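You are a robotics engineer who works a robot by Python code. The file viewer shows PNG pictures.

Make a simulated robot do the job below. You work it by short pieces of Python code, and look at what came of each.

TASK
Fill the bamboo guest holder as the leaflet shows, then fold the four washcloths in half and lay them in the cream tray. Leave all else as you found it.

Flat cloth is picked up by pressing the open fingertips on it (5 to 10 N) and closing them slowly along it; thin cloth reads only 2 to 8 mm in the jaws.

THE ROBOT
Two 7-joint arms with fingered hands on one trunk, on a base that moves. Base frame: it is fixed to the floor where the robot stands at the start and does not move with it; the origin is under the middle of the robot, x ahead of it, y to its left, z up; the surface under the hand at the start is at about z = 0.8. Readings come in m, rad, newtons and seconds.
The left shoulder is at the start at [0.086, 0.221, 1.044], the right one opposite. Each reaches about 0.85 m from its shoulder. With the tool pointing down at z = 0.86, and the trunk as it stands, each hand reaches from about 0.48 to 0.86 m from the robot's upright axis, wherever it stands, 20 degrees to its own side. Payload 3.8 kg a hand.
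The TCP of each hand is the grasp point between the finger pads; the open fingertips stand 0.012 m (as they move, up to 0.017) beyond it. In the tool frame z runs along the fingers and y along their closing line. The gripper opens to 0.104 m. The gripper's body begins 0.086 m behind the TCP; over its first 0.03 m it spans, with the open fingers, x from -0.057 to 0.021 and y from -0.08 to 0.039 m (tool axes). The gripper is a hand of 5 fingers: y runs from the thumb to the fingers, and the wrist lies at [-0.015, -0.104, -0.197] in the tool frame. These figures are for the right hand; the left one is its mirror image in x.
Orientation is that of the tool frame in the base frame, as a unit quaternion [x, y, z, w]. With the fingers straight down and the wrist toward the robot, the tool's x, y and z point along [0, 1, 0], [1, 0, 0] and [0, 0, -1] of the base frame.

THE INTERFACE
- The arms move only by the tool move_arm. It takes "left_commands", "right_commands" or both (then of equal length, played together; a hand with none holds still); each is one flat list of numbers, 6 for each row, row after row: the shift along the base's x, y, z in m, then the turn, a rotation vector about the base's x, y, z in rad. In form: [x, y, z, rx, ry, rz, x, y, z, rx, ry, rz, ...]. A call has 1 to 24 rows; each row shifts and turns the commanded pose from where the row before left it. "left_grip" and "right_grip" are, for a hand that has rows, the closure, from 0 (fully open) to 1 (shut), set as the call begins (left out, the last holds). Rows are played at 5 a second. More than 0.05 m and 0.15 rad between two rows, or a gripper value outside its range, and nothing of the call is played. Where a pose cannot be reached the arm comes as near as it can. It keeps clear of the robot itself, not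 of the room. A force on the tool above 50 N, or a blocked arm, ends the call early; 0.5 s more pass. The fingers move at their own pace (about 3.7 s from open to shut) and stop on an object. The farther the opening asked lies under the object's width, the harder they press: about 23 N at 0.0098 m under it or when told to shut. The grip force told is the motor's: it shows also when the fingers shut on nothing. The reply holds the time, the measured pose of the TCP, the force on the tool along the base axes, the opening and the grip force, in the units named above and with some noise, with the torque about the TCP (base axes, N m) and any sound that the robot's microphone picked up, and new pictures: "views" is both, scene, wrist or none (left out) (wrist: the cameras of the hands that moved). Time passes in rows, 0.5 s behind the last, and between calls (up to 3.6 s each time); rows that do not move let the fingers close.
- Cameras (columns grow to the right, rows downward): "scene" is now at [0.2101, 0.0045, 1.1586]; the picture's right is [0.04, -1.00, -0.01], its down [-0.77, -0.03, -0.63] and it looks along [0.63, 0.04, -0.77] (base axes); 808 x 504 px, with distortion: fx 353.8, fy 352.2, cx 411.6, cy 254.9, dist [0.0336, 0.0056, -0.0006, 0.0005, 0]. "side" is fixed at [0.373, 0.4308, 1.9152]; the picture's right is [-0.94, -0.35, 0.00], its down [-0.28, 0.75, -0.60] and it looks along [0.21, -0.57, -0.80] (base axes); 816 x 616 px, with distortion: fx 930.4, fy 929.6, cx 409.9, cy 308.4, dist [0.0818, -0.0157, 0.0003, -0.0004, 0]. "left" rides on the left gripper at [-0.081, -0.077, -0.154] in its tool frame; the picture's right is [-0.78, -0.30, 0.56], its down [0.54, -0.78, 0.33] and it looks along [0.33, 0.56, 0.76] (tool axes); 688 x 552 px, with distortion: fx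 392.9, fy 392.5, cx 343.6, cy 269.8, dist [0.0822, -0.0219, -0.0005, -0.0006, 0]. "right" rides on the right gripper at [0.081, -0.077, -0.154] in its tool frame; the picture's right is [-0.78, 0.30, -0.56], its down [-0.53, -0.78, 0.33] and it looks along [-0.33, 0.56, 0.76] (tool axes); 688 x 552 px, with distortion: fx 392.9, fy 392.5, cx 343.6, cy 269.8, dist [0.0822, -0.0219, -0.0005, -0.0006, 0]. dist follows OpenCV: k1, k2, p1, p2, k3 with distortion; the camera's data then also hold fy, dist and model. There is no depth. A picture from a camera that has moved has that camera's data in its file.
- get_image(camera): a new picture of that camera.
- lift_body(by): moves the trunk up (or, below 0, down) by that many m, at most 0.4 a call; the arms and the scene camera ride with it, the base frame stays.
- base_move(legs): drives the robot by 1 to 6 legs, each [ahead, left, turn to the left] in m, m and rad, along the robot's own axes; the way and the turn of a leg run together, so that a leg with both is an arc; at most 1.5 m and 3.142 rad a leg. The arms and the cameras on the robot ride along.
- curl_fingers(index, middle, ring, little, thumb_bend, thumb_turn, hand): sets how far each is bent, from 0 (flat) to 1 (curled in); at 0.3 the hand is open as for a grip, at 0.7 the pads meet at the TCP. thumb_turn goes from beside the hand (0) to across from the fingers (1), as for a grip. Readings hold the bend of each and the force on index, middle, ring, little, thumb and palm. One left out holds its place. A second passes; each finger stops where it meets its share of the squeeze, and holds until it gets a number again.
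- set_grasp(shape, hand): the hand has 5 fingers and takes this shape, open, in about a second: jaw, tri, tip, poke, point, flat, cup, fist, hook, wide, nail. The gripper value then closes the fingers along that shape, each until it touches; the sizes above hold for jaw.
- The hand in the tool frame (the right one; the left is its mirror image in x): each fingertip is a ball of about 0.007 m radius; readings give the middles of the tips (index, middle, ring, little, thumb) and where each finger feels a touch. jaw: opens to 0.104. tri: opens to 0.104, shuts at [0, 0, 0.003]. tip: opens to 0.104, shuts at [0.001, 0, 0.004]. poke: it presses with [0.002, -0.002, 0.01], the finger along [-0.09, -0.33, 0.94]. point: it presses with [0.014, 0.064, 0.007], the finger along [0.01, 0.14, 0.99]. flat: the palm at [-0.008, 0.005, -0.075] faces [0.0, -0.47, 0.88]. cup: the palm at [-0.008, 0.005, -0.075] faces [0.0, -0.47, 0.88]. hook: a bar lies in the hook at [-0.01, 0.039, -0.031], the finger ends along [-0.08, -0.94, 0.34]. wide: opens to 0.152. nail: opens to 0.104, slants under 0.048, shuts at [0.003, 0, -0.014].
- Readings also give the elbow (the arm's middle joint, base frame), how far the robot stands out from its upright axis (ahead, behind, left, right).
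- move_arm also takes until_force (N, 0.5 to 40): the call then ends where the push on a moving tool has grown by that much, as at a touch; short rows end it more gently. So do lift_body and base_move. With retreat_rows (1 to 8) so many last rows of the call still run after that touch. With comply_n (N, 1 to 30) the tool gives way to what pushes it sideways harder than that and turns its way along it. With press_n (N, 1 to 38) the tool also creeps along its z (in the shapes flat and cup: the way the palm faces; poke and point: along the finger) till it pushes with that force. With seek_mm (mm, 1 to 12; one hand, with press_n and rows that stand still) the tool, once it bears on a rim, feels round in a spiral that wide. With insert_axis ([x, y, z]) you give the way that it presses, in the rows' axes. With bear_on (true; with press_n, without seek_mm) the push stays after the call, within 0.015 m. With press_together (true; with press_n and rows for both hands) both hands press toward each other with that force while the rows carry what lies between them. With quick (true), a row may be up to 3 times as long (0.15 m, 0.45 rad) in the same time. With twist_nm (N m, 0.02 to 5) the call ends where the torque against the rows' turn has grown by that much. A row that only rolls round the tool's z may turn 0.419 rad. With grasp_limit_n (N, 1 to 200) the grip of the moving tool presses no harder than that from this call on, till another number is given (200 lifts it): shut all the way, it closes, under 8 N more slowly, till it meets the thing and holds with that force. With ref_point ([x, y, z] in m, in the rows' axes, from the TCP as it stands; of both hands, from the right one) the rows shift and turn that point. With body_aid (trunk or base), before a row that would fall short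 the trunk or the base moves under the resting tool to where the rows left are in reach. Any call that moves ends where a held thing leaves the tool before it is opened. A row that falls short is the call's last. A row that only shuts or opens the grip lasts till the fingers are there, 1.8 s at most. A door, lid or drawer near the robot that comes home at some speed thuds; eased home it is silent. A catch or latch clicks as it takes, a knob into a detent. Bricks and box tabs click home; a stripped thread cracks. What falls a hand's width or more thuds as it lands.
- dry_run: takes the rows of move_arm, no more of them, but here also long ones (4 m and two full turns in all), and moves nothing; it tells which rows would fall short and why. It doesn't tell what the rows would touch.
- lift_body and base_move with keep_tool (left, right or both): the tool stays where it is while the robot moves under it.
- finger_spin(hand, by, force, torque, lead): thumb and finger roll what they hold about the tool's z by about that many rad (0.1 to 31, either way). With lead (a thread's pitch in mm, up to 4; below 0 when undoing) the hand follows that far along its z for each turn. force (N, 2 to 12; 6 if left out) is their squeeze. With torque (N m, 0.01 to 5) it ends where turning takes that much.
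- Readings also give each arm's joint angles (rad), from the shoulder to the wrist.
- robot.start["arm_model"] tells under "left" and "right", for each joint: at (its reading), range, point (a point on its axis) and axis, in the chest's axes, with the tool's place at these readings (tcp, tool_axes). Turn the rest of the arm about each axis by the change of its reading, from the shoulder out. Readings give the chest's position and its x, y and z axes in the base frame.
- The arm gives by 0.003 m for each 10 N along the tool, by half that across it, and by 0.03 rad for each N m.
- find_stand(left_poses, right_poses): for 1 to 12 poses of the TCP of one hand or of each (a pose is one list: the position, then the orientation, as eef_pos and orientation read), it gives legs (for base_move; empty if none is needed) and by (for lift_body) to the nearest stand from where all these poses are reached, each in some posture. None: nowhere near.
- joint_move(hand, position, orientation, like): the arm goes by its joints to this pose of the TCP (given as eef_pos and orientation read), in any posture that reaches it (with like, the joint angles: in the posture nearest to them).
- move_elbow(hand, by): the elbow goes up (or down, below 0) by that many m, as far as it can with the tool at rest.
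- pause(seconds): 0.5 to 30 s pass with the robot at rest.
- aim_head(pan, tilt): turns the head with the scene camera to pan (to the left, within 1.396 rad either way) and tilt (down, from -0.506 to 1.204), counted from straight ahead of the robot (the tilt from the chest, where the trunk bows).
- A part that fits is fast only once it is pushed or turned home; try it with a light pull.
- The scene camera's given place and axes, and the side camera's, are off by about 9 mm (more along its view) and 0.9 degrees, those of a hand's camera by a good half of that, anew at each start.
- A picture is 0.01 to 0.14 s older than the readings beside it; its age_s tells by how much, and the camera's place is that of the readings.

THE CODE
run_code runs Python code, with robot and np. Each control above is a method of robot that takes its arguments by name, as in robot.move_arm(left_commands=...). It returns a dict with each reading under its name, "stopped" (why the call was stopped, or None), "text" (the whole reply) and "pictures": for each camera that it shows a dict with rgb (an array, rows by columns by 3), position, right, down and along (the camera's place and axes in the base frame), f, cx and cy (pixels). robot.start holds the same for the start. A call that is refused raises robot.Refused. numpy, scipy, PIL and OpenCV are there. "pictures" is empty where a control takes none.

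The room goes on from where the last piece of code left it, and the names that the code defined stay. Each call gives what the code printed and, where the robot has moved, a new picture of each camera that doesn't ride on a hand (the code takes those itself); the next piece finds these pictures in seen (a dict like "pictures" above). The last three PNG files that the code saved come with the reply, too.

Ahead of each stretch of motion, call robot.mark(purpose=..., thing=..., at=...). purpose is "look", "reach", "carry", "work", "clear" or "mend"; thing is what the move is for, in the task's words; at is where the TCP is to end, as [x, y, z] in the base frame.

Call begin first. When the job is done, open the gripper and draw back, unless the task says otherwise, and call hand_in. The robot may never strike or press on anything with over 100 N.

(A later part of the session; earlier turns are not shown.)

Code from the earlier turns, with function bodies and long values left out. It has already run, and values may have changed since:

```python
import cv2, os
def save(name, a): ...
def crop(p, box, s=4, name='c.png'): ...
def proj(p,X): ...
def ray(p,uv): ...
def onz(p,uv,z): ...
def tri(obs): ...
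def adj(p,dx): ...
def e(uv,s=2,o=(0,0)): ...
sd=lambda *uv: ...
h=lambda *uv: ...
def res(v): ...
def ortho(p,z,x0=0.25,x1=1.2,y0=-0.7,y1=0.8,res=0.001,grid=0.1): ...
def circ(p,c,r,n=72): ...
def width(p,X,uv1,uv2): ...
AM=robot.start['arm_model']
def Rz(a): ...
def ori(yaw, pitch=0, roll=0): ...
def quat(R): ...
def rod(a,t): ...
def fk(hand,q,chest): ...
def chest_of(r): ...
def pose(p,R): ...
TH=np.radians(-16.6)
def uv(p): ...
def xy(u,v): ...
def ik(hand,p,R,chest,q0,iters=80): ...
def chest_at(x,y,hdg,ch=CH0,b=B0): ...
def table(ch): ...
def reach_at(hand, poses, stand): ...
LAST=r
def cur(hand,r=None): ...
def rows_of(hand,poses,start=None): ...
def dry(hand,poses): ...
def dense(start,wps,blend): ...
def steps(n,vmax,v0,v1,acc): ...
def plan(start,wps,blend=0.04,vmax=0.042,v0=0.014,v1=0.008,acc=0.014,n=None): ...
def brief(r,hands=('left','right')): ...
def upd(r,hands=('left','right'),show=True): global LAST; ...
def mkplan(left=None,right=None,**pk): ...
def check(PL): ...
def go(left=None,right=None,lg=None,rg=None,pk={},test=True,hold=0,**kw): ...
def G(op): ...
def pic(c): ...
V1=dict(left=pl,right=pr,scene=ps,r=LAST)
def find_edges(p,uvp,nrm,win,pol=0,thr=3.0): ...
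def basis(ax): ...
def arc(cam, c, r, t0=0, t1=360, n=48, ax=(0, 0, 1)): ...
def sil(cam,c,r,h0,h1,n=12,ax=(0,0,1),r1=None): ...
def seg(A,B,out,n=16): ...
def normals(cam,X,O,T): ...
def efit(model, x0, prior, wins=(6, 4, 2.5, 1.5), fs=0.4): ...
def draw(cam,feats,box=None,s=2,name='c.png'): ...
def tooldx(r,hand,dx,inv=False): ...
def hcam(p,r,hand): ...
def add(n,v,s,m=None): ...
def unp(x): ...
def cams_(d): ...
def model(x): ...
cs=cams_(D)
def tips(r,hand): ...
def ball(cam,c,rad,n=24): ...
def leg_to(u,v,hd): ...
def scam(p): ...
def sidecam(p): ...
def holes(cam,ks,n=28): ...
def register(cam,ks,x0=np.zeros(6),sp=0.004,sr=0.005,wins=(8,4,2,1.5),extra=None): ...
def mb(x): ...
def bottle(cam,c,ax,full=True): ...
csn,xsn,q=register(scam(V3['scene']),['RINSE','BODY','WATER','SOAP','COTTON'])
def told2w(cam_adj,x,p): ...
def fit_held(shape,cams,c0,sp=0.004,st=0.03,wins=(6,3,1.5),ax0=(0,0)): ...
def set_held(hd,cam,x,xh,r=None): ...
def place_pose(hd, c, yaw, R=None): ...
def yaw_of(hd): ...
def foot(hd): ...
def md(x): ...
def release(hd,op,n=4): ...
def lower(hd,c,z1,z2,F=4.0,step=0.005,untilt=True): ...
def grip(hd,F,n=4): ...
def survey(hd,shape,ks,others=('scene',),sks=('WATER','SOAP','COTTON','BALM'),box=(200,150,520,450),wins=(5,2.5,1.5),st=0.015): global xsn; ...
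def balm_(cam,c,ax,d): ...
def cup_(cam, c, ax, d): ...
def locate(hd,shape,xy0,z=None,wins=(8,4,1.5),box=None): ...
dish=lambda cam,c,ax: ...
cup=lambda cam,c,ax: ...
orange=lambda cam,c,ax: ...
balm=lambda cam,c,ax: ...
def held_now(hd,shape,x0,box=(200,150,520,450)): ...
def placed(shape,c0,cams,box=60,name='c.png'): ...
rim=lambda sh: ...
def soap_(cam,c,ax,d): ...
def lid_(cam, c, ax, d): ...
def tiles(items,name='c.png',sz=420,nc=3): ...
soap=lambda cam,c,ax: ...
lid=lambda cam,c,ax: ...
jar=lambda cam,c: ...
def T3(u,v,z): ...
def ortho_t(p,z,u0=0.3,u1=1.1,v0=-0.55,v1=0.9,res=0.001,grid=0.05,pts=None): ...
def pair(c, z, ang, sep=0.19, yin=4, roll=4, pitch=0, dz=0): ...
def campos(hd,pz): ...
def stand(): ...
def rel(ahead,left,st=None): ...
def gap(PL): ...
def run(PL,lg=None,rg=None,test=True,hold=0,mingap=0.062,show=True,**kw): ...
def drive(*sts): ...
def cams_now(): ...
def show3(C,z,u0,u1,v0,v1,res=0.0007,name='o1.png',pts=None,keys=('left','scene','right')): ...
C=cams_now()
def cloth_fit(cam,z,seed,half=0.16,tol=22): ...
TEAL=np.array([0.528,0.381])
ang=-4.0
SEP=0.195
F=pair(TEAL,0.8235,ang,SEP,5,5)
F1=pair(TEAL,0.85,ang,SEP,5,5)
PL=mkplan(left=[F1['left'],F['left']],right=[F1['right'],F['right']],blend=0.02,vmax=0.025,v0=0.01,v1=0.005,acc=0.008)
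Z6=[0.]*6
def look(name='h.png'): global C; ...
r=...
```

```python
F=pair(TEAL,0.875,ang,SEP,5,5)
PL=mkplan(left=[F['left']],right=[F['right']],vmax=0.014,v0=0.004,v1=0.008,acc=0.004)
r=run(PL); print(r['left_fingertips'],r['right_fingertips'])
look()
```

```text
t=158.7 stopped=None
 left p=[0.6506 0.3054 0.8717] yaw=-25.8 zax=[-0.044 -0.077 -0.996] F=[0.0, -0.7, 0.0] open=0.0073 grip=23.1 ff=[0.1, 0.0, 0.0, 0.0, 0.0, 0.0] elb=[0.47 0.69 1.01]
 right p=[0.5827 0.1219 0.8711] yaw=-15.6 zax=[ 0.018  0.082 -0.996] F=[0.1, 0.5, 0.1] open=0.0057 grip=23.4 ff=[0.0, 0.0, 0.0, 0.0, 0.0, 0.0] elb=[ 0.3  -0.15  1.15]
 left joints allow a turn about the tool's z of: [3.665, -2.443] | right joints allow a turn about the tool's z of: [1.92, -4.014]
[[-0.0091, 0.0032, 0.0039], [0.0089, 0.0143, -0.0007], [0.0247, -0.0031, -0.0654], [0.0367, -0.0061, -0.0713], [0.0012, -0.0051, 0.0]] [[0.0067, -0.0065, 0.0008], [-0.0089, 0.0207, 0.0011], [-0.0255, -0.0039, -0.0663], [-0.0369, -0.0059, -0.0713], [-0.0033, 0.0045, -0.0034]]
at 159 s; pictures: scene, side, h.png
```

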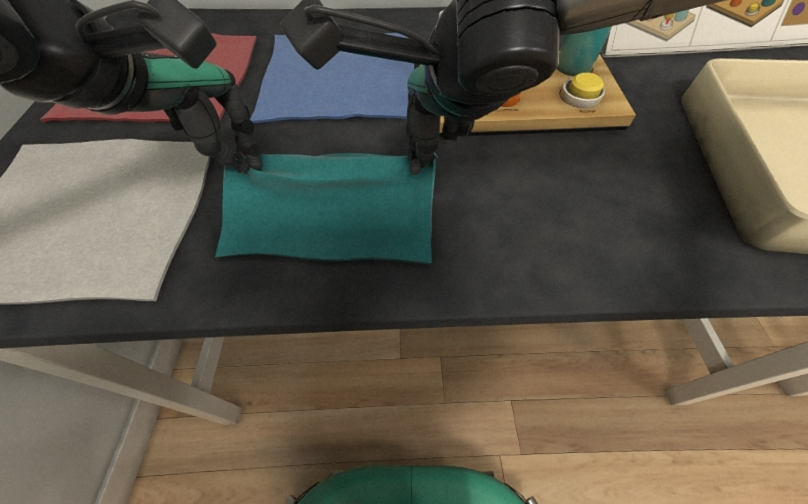

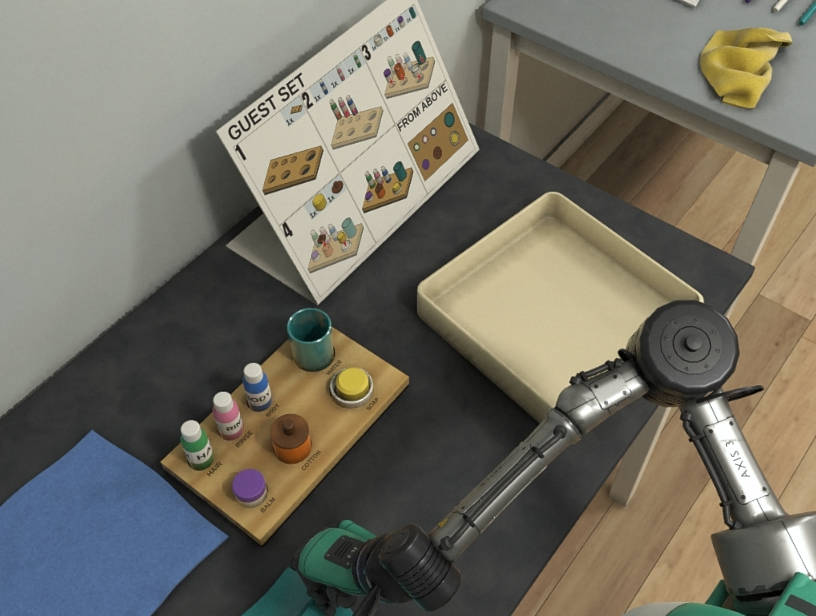

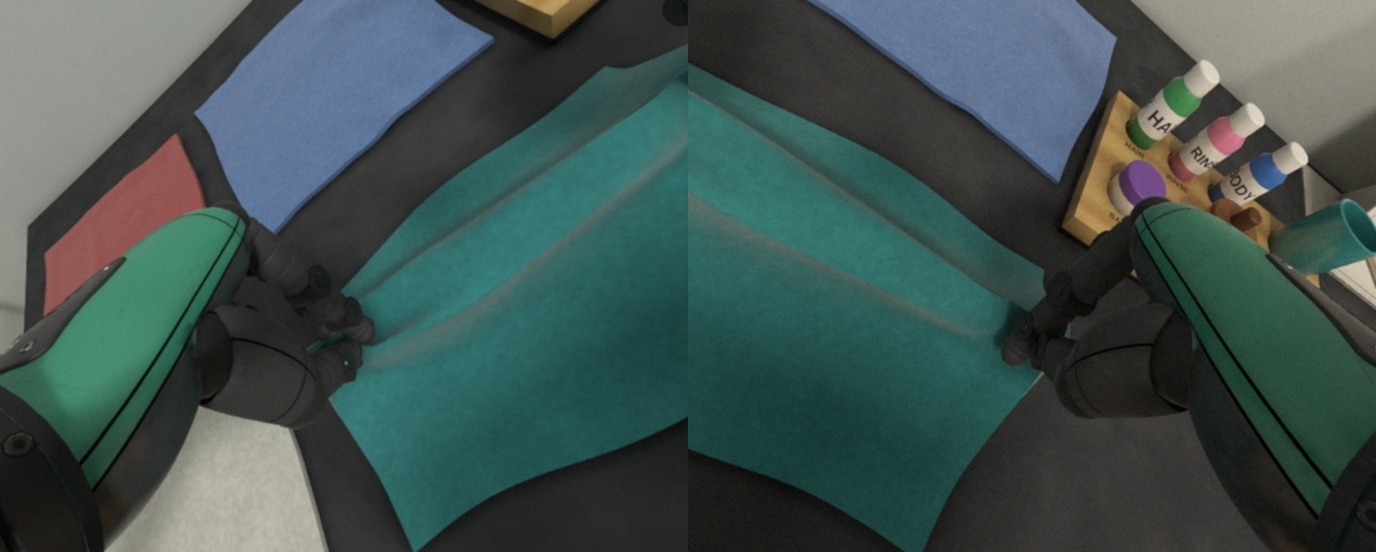

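```python
TRAY=np.array([0.557,-0.260]); TA=-10.2
st=stand()
F1=pair(TEAL,0.97,ang,SEP,5,5); F=pair(rel(0.515,-0.05),0.995,st[2],SEP,5,5)
PL=mkplan(left=[F1['left'],F['left']],right=[F1['right'],F['right']],blend=0.04,vmax=0.025,v0=0.01,v1=0.006,acc=0.005)
r=run(PL); print(r['left_joint angles'],r['right_joint angles'])
look(); crop(C['scene'],(250,0,650,300),3,'c.png')
```

```text
t=161.7 stopped=None
 left p=[0.6161 0.1696 0.9944] yaw=-24.3 zax=[-0.033 -0.078 -0.996] F=[-0.1, -0.7, 0.0] open=0.0073 grip=22.2 ff=[0.1, 0.0, 0.0, 0.0, 0.0, 0.0] elb=[0.56 0.54 1.05]
 right p=[ 0.5511 -0.0153  0.994 ] yaw=-14.1 zax=[ 0.02   0.084 -0.996] F=[0.1, 0.5, 0.2] open=0.0057 grip=22.8 ff=[0.1, 0.0, 0.1, 0.1, 0.1, 0.1] elb=[ 0.18 -0.21  1.14]
 left joints allow a turn about the tool's z of: [3.142, -2.443] | right joints allow a turn about the tool's z of: [2.618, -3.316]
[1.812, 0.646, -1.087, 2.012, 1.15, -1.705, 1.169] [2.464, 1.035, -1.792, 2.1, 1.503, -1.262, 1.04]
at 162 s; pictures: scene, side, h.png, c.png
```

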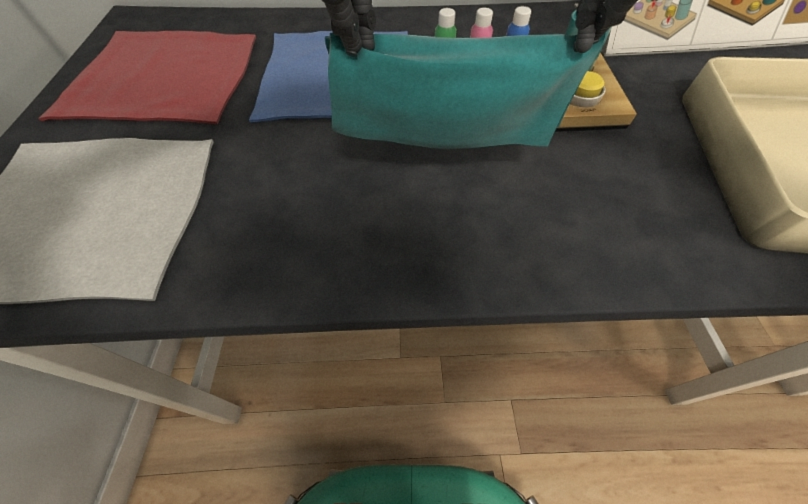

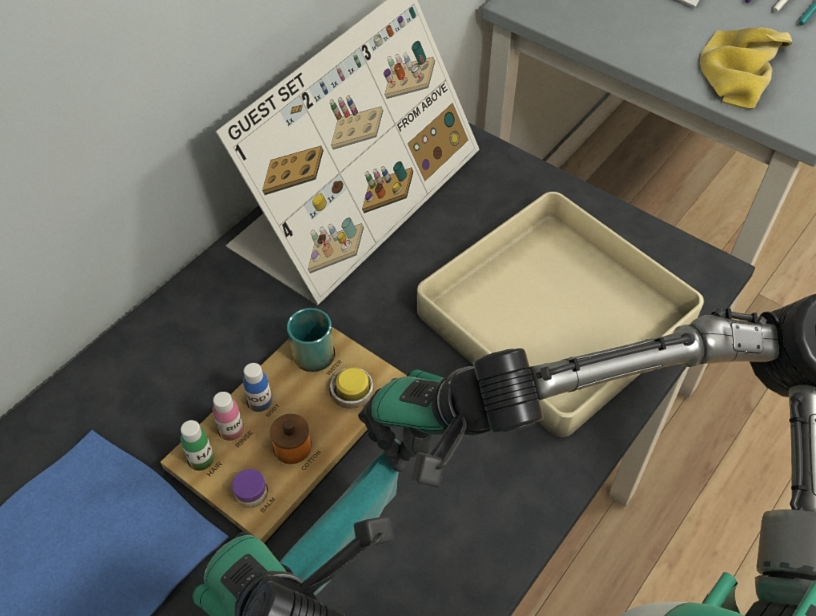

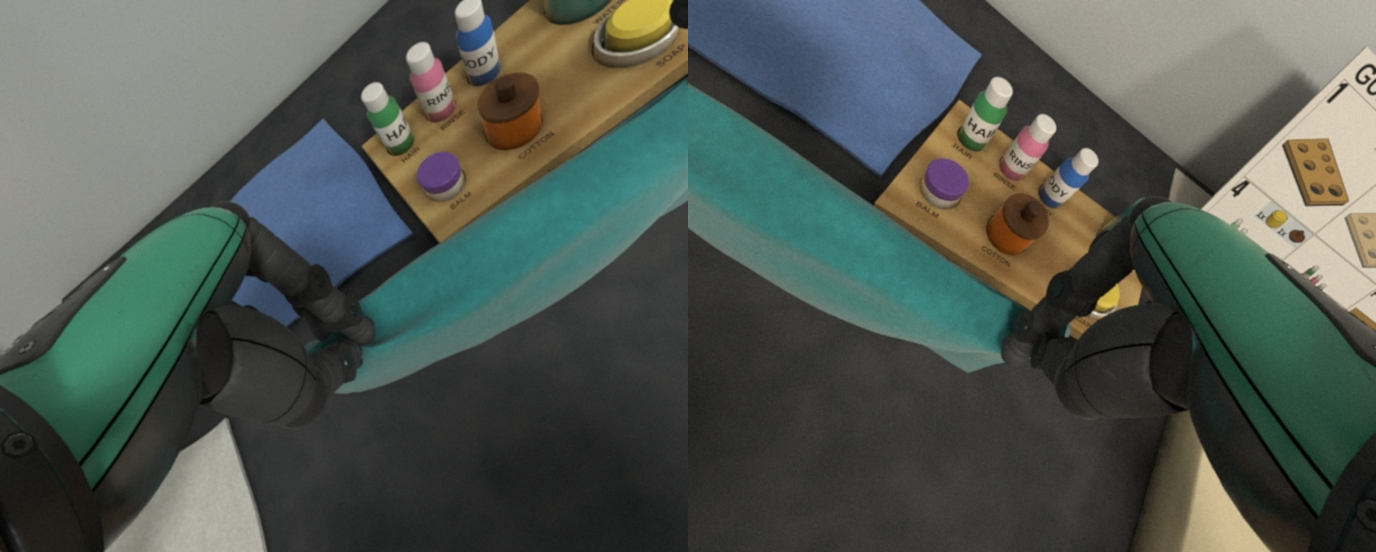

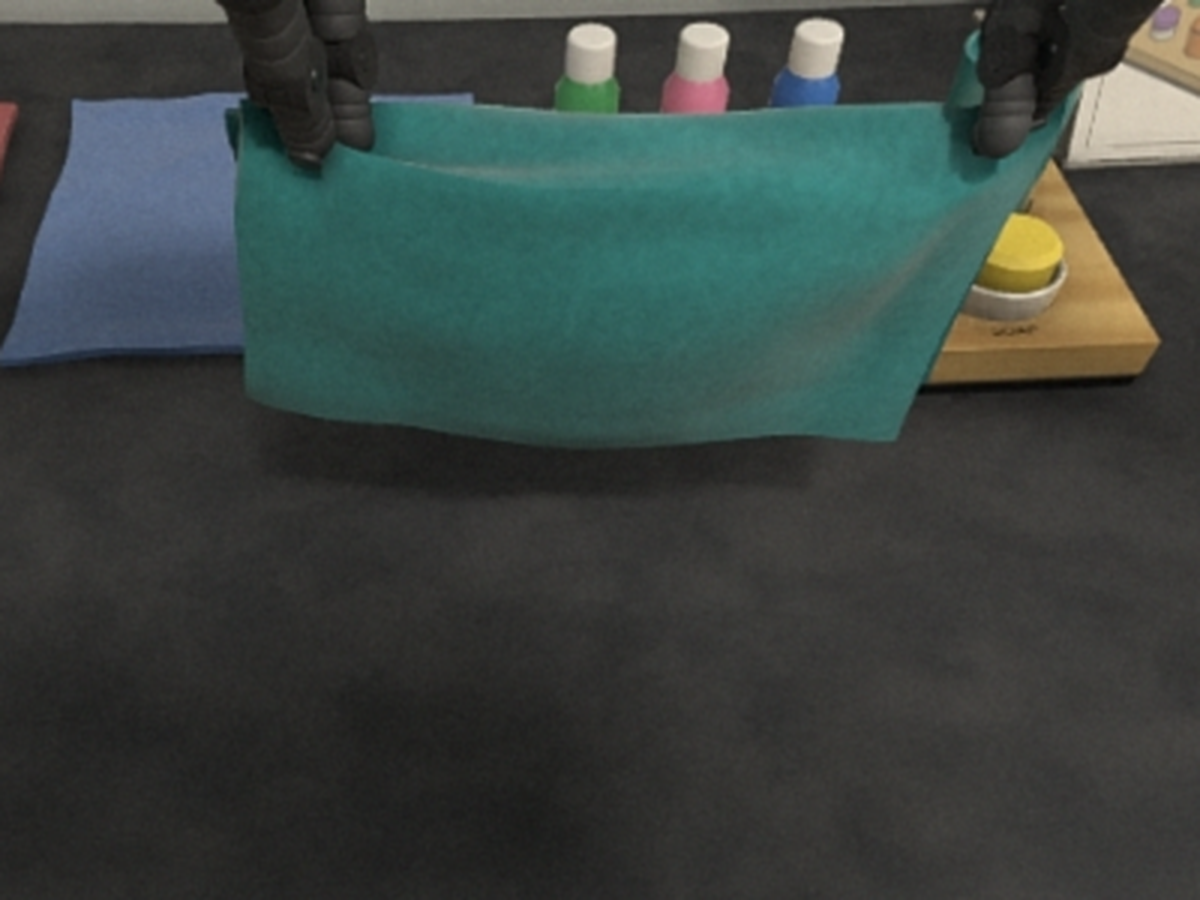

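```python
for obs in ([(C['scene'],(331.5,130)),(C['left'],(335,392))],[(C['scene'],(548.5,146.5)),(C['right'],(282,372))]):
    X,e_=tri(obs); print(uv(X),X[2],e_)
print([ (uv(cur(hd)[0]),cur(hd)[0][2]) for hd in AM])
def onplane(cam,px,c,ang):
    n=Rz(TH+np.radians(ang))@[1,0,0]; d=ray(cam,px)[0]; t=(T3(*c,0)-cam['position'])@n/(d@n); X=cam['position']+t*d; return np.r_[uv(X),X[2]]
cm=(uv(cur('left')[0])+uv(cur('right')[0]))/2
print([onplane(C['scene'],px,cm-[0.01,0],st[2]) for px in ((331,130),(445,148),(548,146))])
zb=min(onplane(C['scene'],px,cm-[0.0,0],st[2])[2] for px in ((331,130),(445,148),(548,146)))
assert zb>0.865
stT=np.r_[rel(-0.50,0.05,np.r_[TRAY,TA]),TA]; print(stT)
robot.mark(purpose='carry',thing='teal washcloth',at=list(map(float,pair(rel(0.02,0,np.r_[TRAY,TA]),0.83,TA)['left'][0])))
r=drive(stT)
look(); sd_=sidecam(pic('side')); crop(sd_,(380,120,740,460),3,'c.png')
```

```text
[0.5635 0.3886] 0.8900722047796499 [9.15536025835757, 12.888156567853798]
[0.549  0.1305] 0.8632701640120857 [0.2401997975472977, 0.3506904614465964]
[(array([0.542 , 0.3385]), np.float64(0.9944)), (array([0.5325, 0.1428]), np.float64(0.994))]
[array([0.5333, 0.3744, 0.9077]), array([0.5279, 0.2554, 0.8847]), array([0.5229, 0.145 , 0.8865])]
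[  0.0738  -0.1222 -10.2   ]
t=165.2 stopped=None
 left p=[ 0.5294 -0.3121  0.9942] yaw=-31.0 zax=[-0.042 -0.072 -0.997] F=[0.2, -0.3, 0.0] open=0.0073 grip=22.8 ff=[0.0, 0.0, 0.1, 0.0, 0.1, 0.1] elb=[0.51 0.06 1.05]
 right p=[ 0.4434 -0.4873  0.9935] yaw=-20.8 zax=[ 0.031  0.082 -0.996] F=[0.1, 0.3, -0.1] open=0.0057 grip=23.3 ff=[0.0, 0.1, 0.1, 0.0, 0.0, 0.0] elb=[ 0.05 -0.64  1.14]
stand [ 0.0799 -0.1099 -9.4696] [0.58, 0.39, 0.45, 0.53]
at 166 s; pictures: scene, side, h.png, c.png
```

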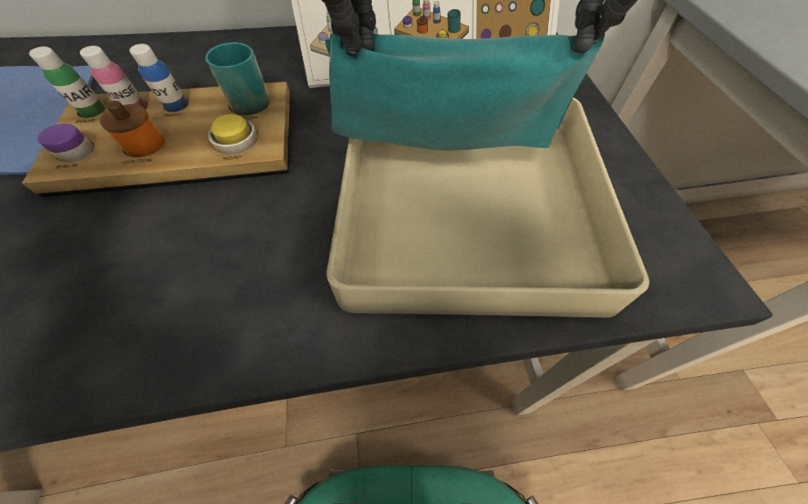

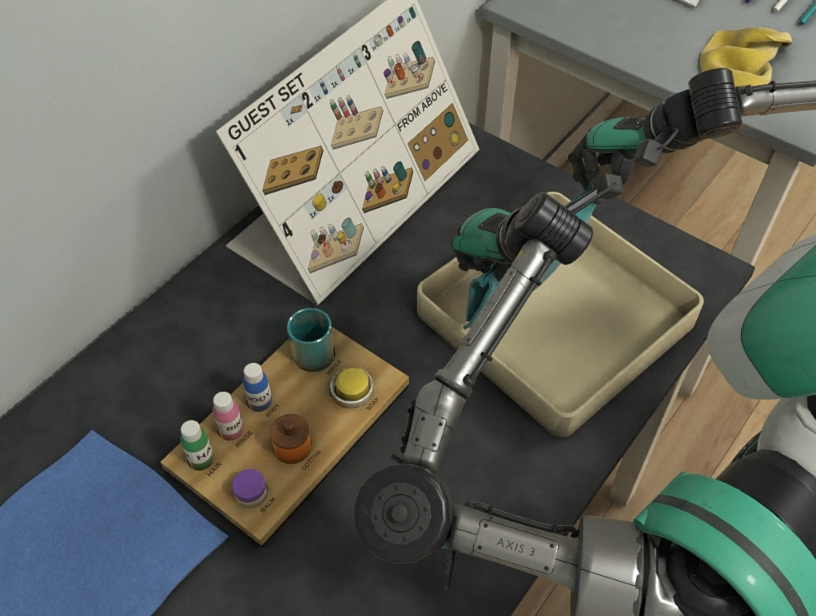

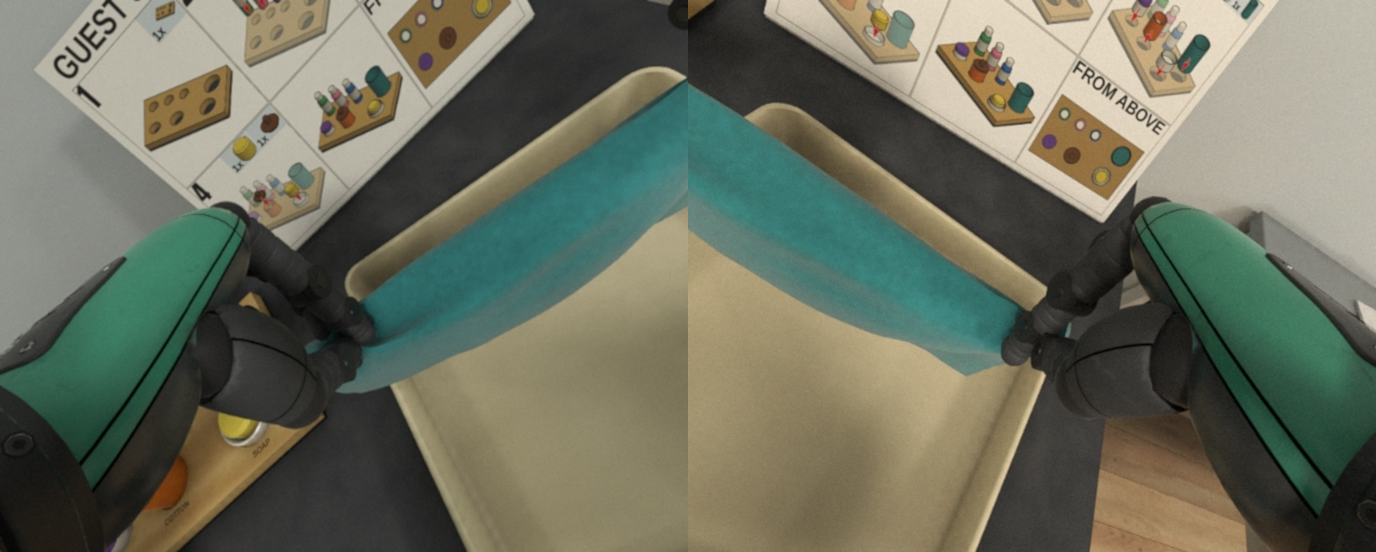

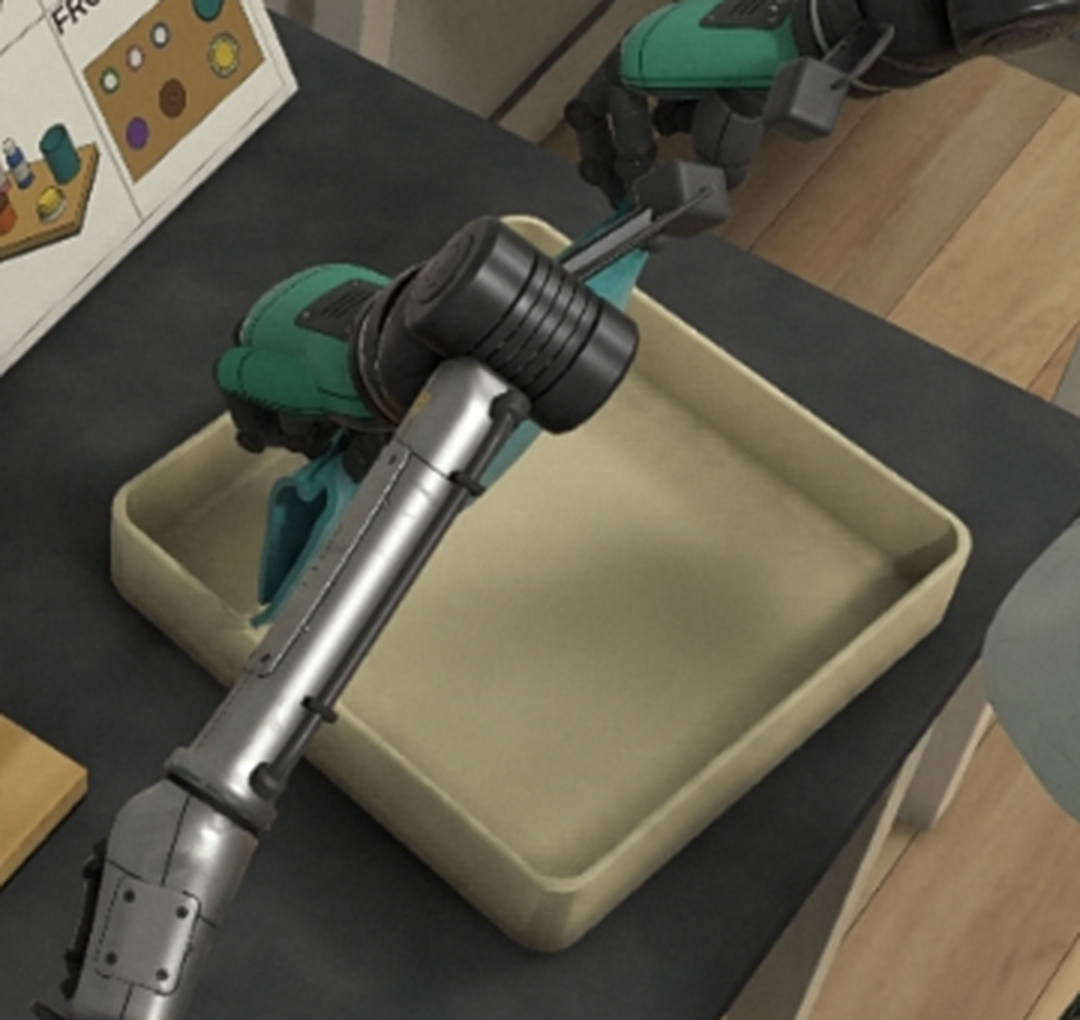

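```python
def tray_feats(cam,x,sides):
    c=x[:2]; a=x[2]; hw=x[3]; z=x[4]; st_=np.r_[c,np.degrees(a)]; out=[]
    for s in sides:
        d={'f':(1,0),'n':(-1,0),'l':(0,1),'r':(0,-1)}[s]; t=(-d[1],d[0])
        A=T3(*rel(d[0]*hw-t[0]*0.12,d[1]*hw-t[1]*0.12,st_),z); B=T3(*rel(d[0]*hw+t[0]*0.12,d[1]*hw+t[1]*0.12,st_),z)
        o=Rz(TH+a)@[d[0],d[1],0]; out.append((cam,seg(A,B,o),-1))
    return out
sd0=sidecam(V1['side']) if 'side' in V1 else cs[0]
x0=np.array([0.557,-0.26,np.radians(TA),0.15,0.855])
x,q=efit(lambda x:tray_feats(cs[0],x,'fr')+tray_feats(sd_,x,'r')+tray_feats(C['scene'],x,'lr')+tray_feats(csn,x,'f')+tray_feats(C['left'],x,'f')+tray_feats(C['right'],x,'f'),x0,lambda x:(x-x0)/np.array([.01,.01,.05,.005,.005]),wins=(5,3,1.5)); print(x,np.degrees(x[2]),q)
TRAY=x[:2].copy(); TA=float(np.degrees(x[2])); TS=np.r_[TRAY,TA]; TX=x.copy()
def ab(X):
    d=uv(X)-TRAY; a=np.radians(TA); return np.array([d[0]*np.cos(a)+d[1]*np.sin(a),-d[0]*np.sin(a)+d[1]*np.cos(a),X[2]])
_=draw(C['scene'],[f[1] for f in tray_feats(C['scene'],x,'fnlr')],(280,0,700,340),3,'c.png')
print('hands',ab(cur('left')[0]),ab(cur('right')[0]))
for obs in ([(C['scene'],(333,129)),(sd_,e((254,627),3,(380,120)))],[(C['scene'],(550,147.5)),(C['right'],(279,375))]):
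    X,e_=tri(obs); print(ab(X),e_)
crop(sd_,(445,255,525,345),10,'c2.png')
```

```text
[ 0.5575 -0.26   -0.1774  0.1482  0.8573] -10.163989364389412 (112, 0.25)
hands [0.0186 0.1172 0.9942] [ 0.0207 -0.0779  0.9935]
[0.0325 0.1589 0.8877] [1.6710080723613503, 1.3494401769128612]
[ 0.0336 -0.0886  0.8656] [1.2955438725592638, 1.900536866024854]
at 166 s; pictures: c.png, c2.png
```

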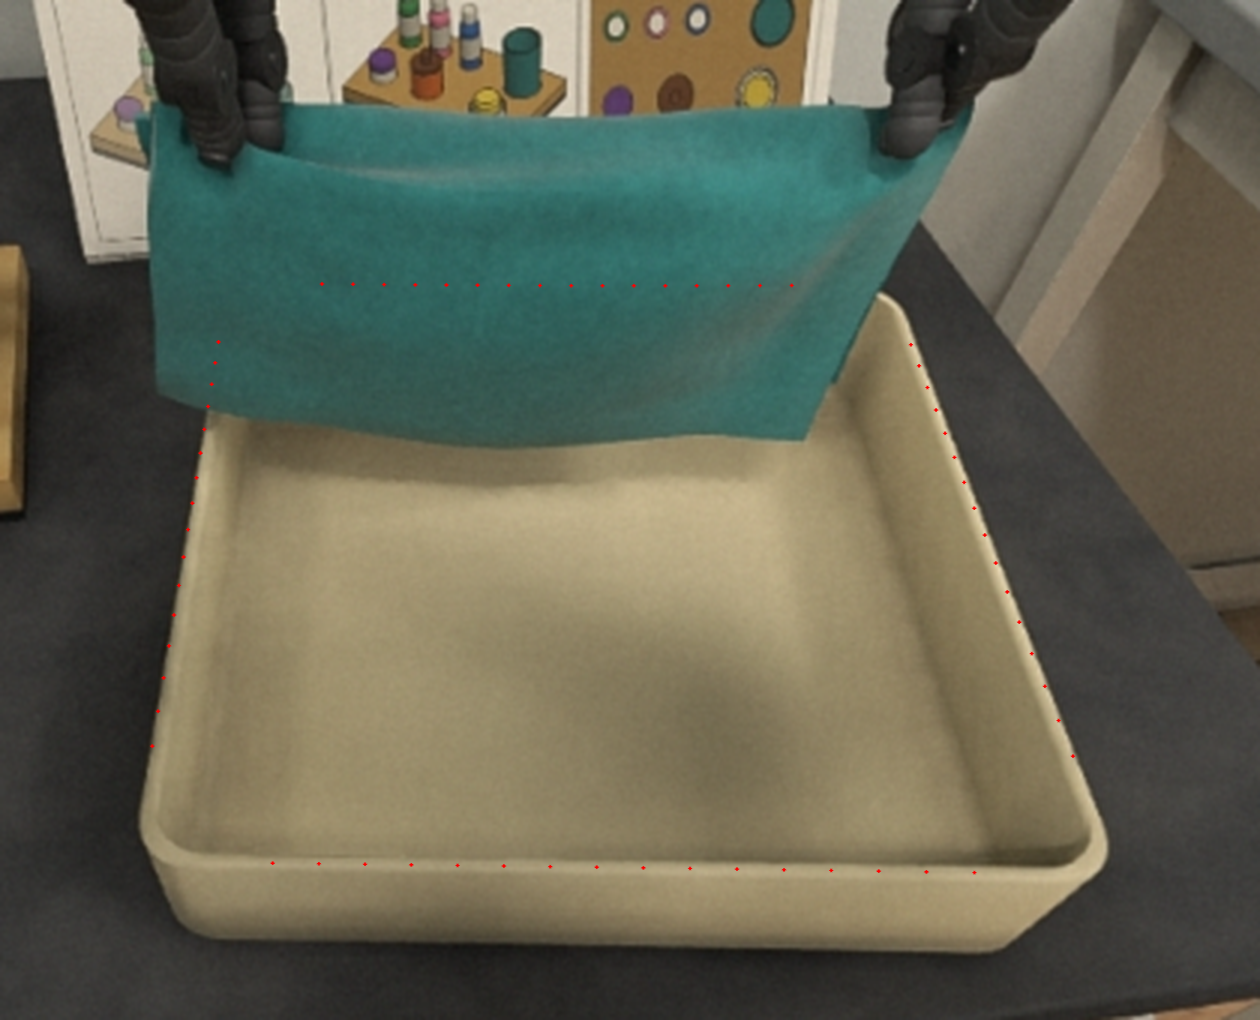

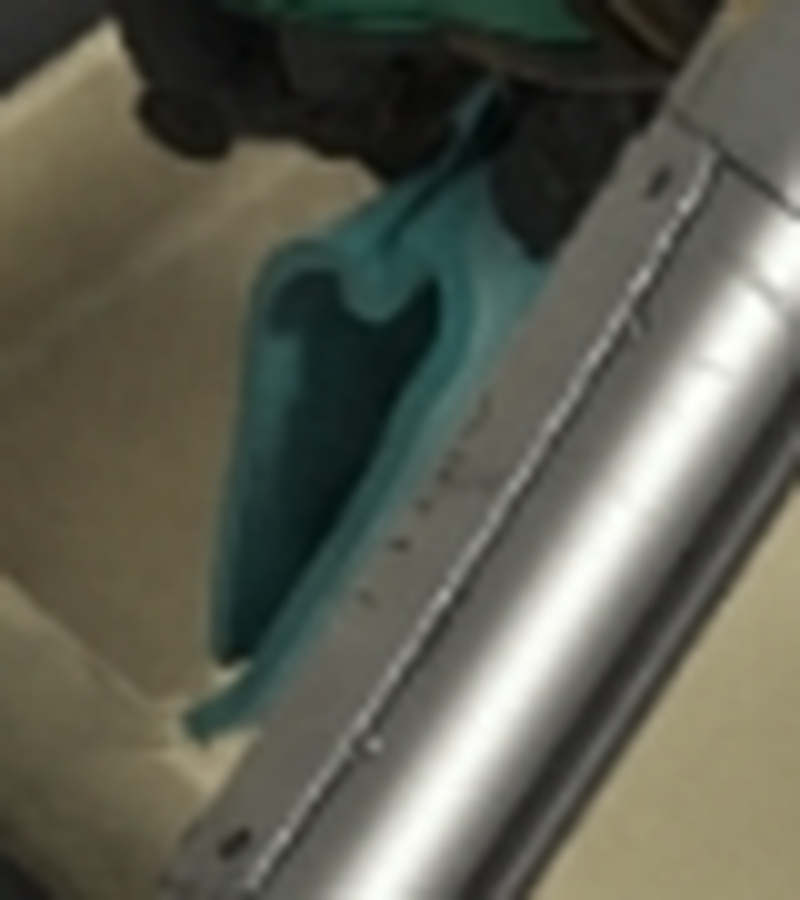

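```python
def tp_(a,b,z,pitch=0,sep=None): return pair(rel(a,b,TS),z,TA,sep or SEP,5,5,pitch)
def both(Fs,**pk): return mkplan(left=[F['left'] for F in Fs],right=[F['right'] for F in Fs],**pk)
b0=-0.007
PL=both([tp_(0.172,b0,0.997,3),tp_(0.168,b0,0.94,6),tp_(0.10,b0,0.895,16),tp_(0.035,b0,0.85,24)],blend=[0.03,0.025,0.03],vmax=0.022,v0=0.008,v1=0.008,acc=0.005); print(len(PL['left']),gap(PL))
r=run(PL)
def tlook():
    global sd_
    look(); sd_=sidecam(pic('side')); crop(sd_,(380,140,740,460),3,'c.png'); crop(C['scene'],(280,40,700,340),3,'c2.png')
    print('hands',ab(cur('left')[0]),ab(cur('right')[0]))
tlook()
```

```text
21 0.07434590252814638
t=170.7 stopped=None
 left p=[ 0.5315 -0.3432  0.8506] yaw=-32.0 zax=[ 0.314 -0.261 -0.913] F=[0.4, -0.3, 0.0] open=0.0073 grip=22.7 ff=[0.0, 0.0, 0.0, 0.1, 0.0, 0.0] elb=[0.5  0.08 0.96]
 right p=[ 0.444  -0.5167  0.8508] yaw=-21.2 zax=[ 0.396 -0.101 -0.913] F=[0.4, -0.8, 0.7] open=0.0054 grip=23.3 ff=[0.1, 0.0, 0.1, 0.0, 0.0, 0.0] elb=[ 0.   -0.66  1.06]
 left joints allow a turn about the tool's z of: [4.363, -0.698] | right joints allow a turn about the tool's z of: [1.745, -0.698]
hands [0.0344 0.0904 0.8506] [ 0.0344 -0.1039  0.8508]
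at 171 s; pictures: scene, side, h.png, c.png, c2.png
```

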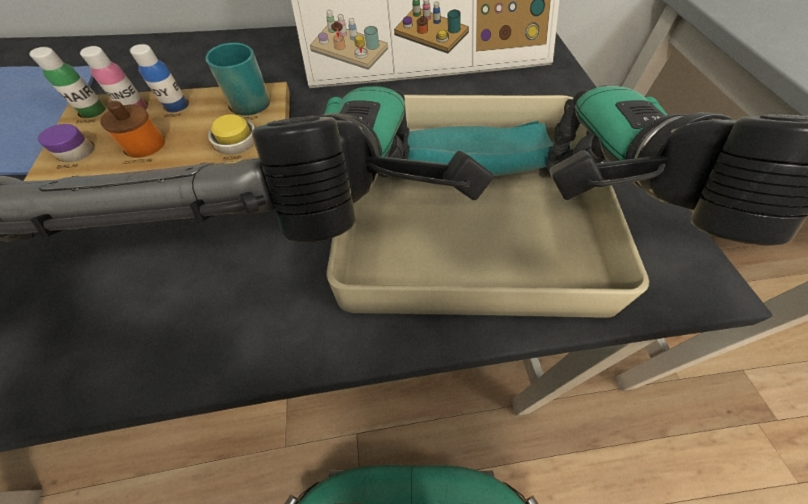

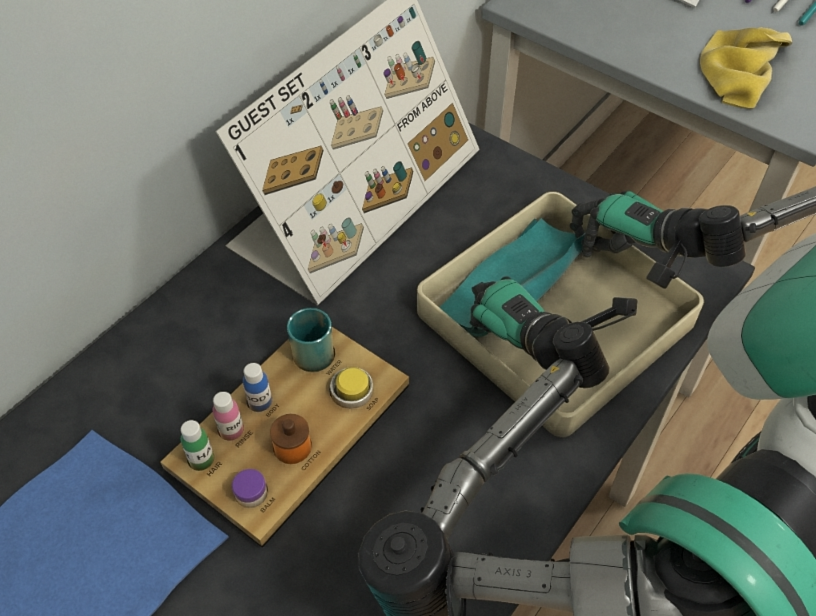

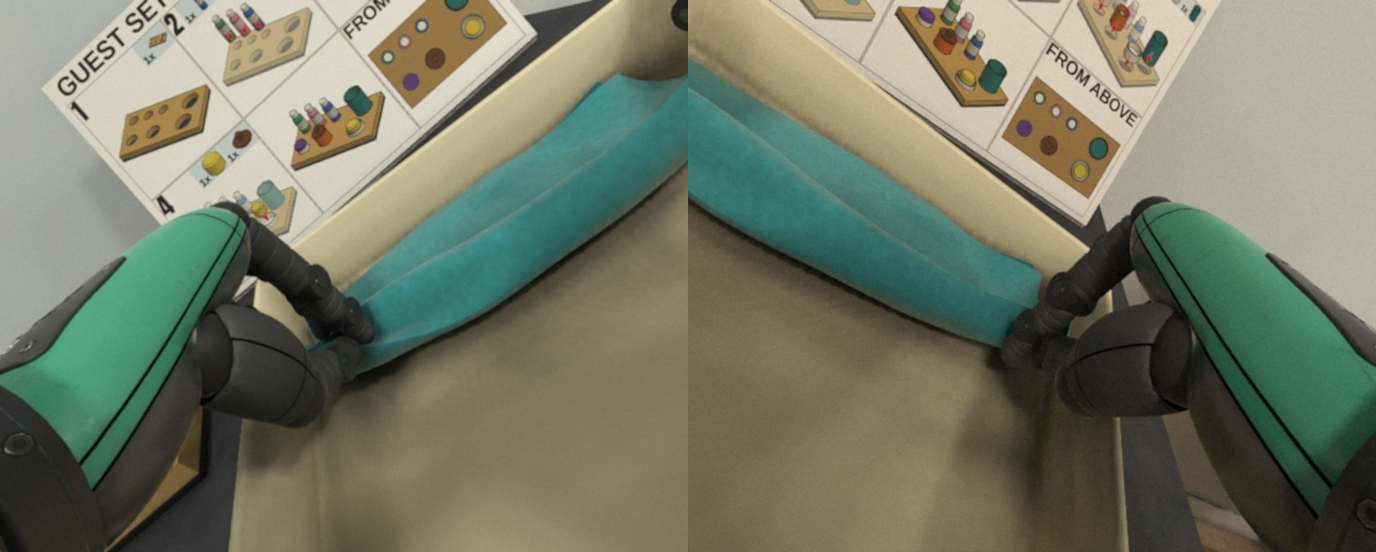

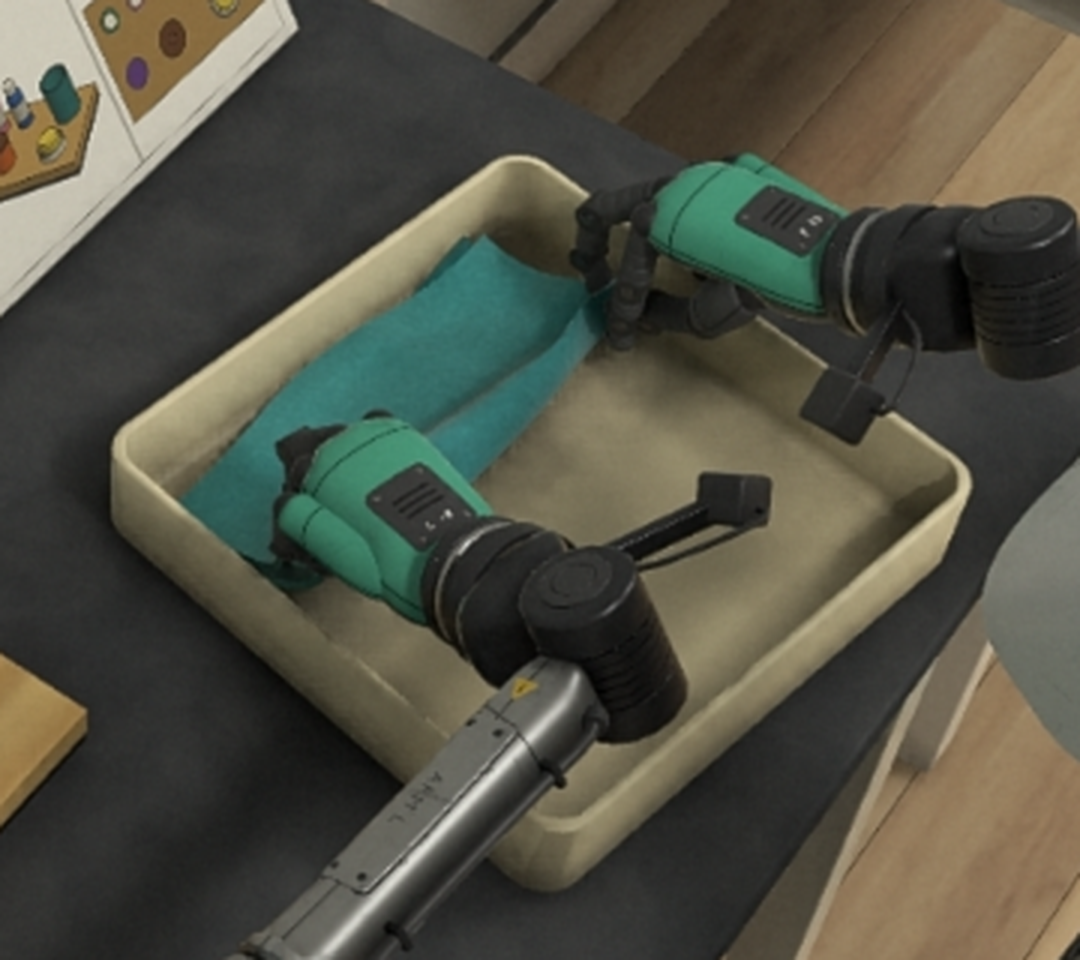

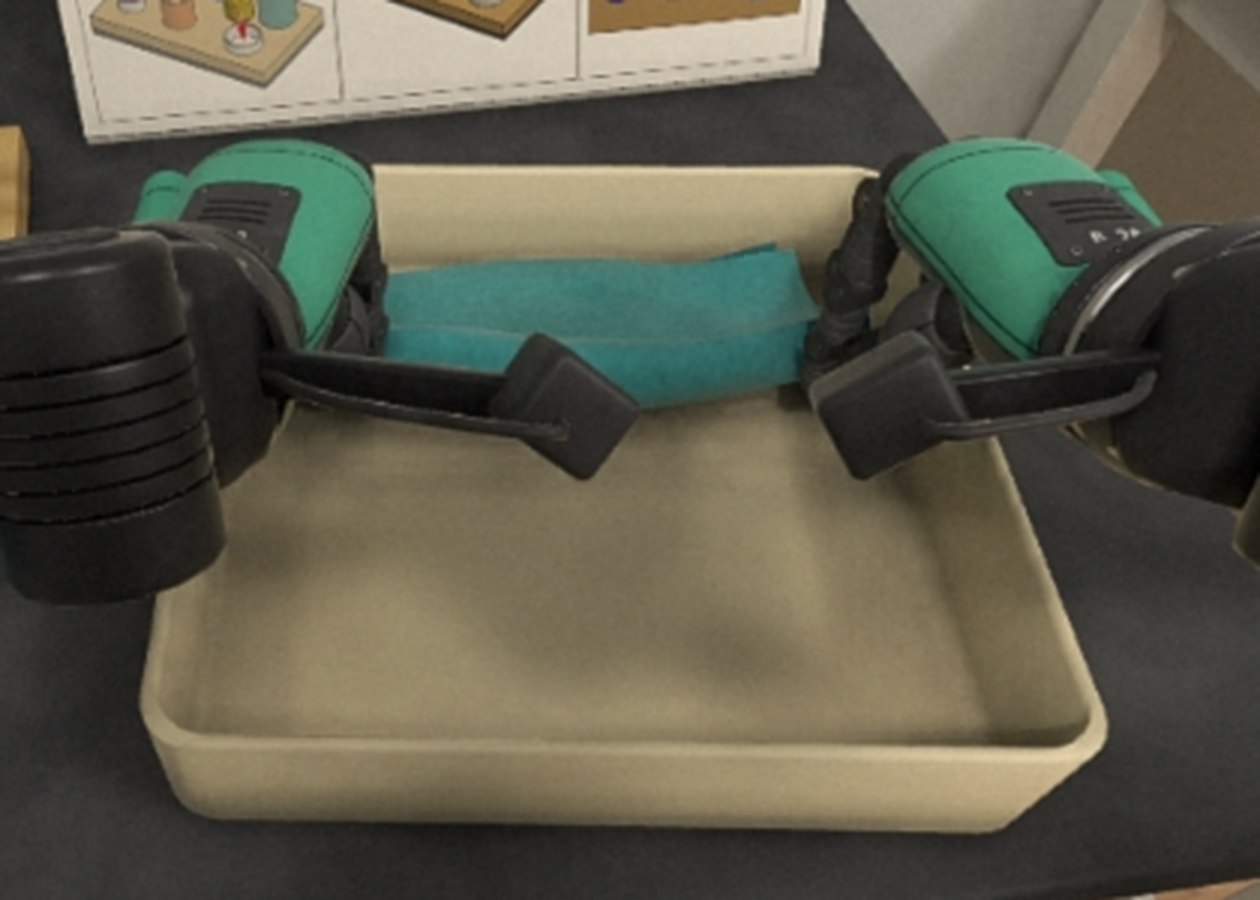

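```python
PL=both([tp_(0.014,b0,0.832,27)],vmax=0.008,v0=0.006,v1=0.005,acc=0.004)
r=run(PL,until_force=3.5)
tlook()
```

```text
t=172.3 stopped=None
 left p=[ 0.5133 -0.3336  0.8316] yaw=-32.5 zax=[ 0.358 -0.277 -0.892] F=[0.1, -0.4, 0.2] open=0.0073 grip=22.8 ff=[0.1, 0.1, 0.0, 0.0, 0.1, 0.1] elb=[0.49 0.09 0.95]
 right p=[ 0.4259 -0.5083  0.8317] yaw=-21.4 zax=[ 0.434 -0.121 -0.893] F=[0.3, -0.7, 0.9] open=0.0054 grip=23.3 ff=[0.0, 0.1, 0.0, 0.0, 0.0, 0.0] elb=[-0.01 -0.66  1.04]
 left joints allow a turn about the tool's z of: [4.538, -0.698] | right joints allow a turn about the tool's z of: [1.571, -0.698]
hands [0.0139 0.0908 0.8316] [ 0.0145 -0.1046  0.8317]
at 172 s; pictures: scene, side, h.png, c.png, c2.png
```

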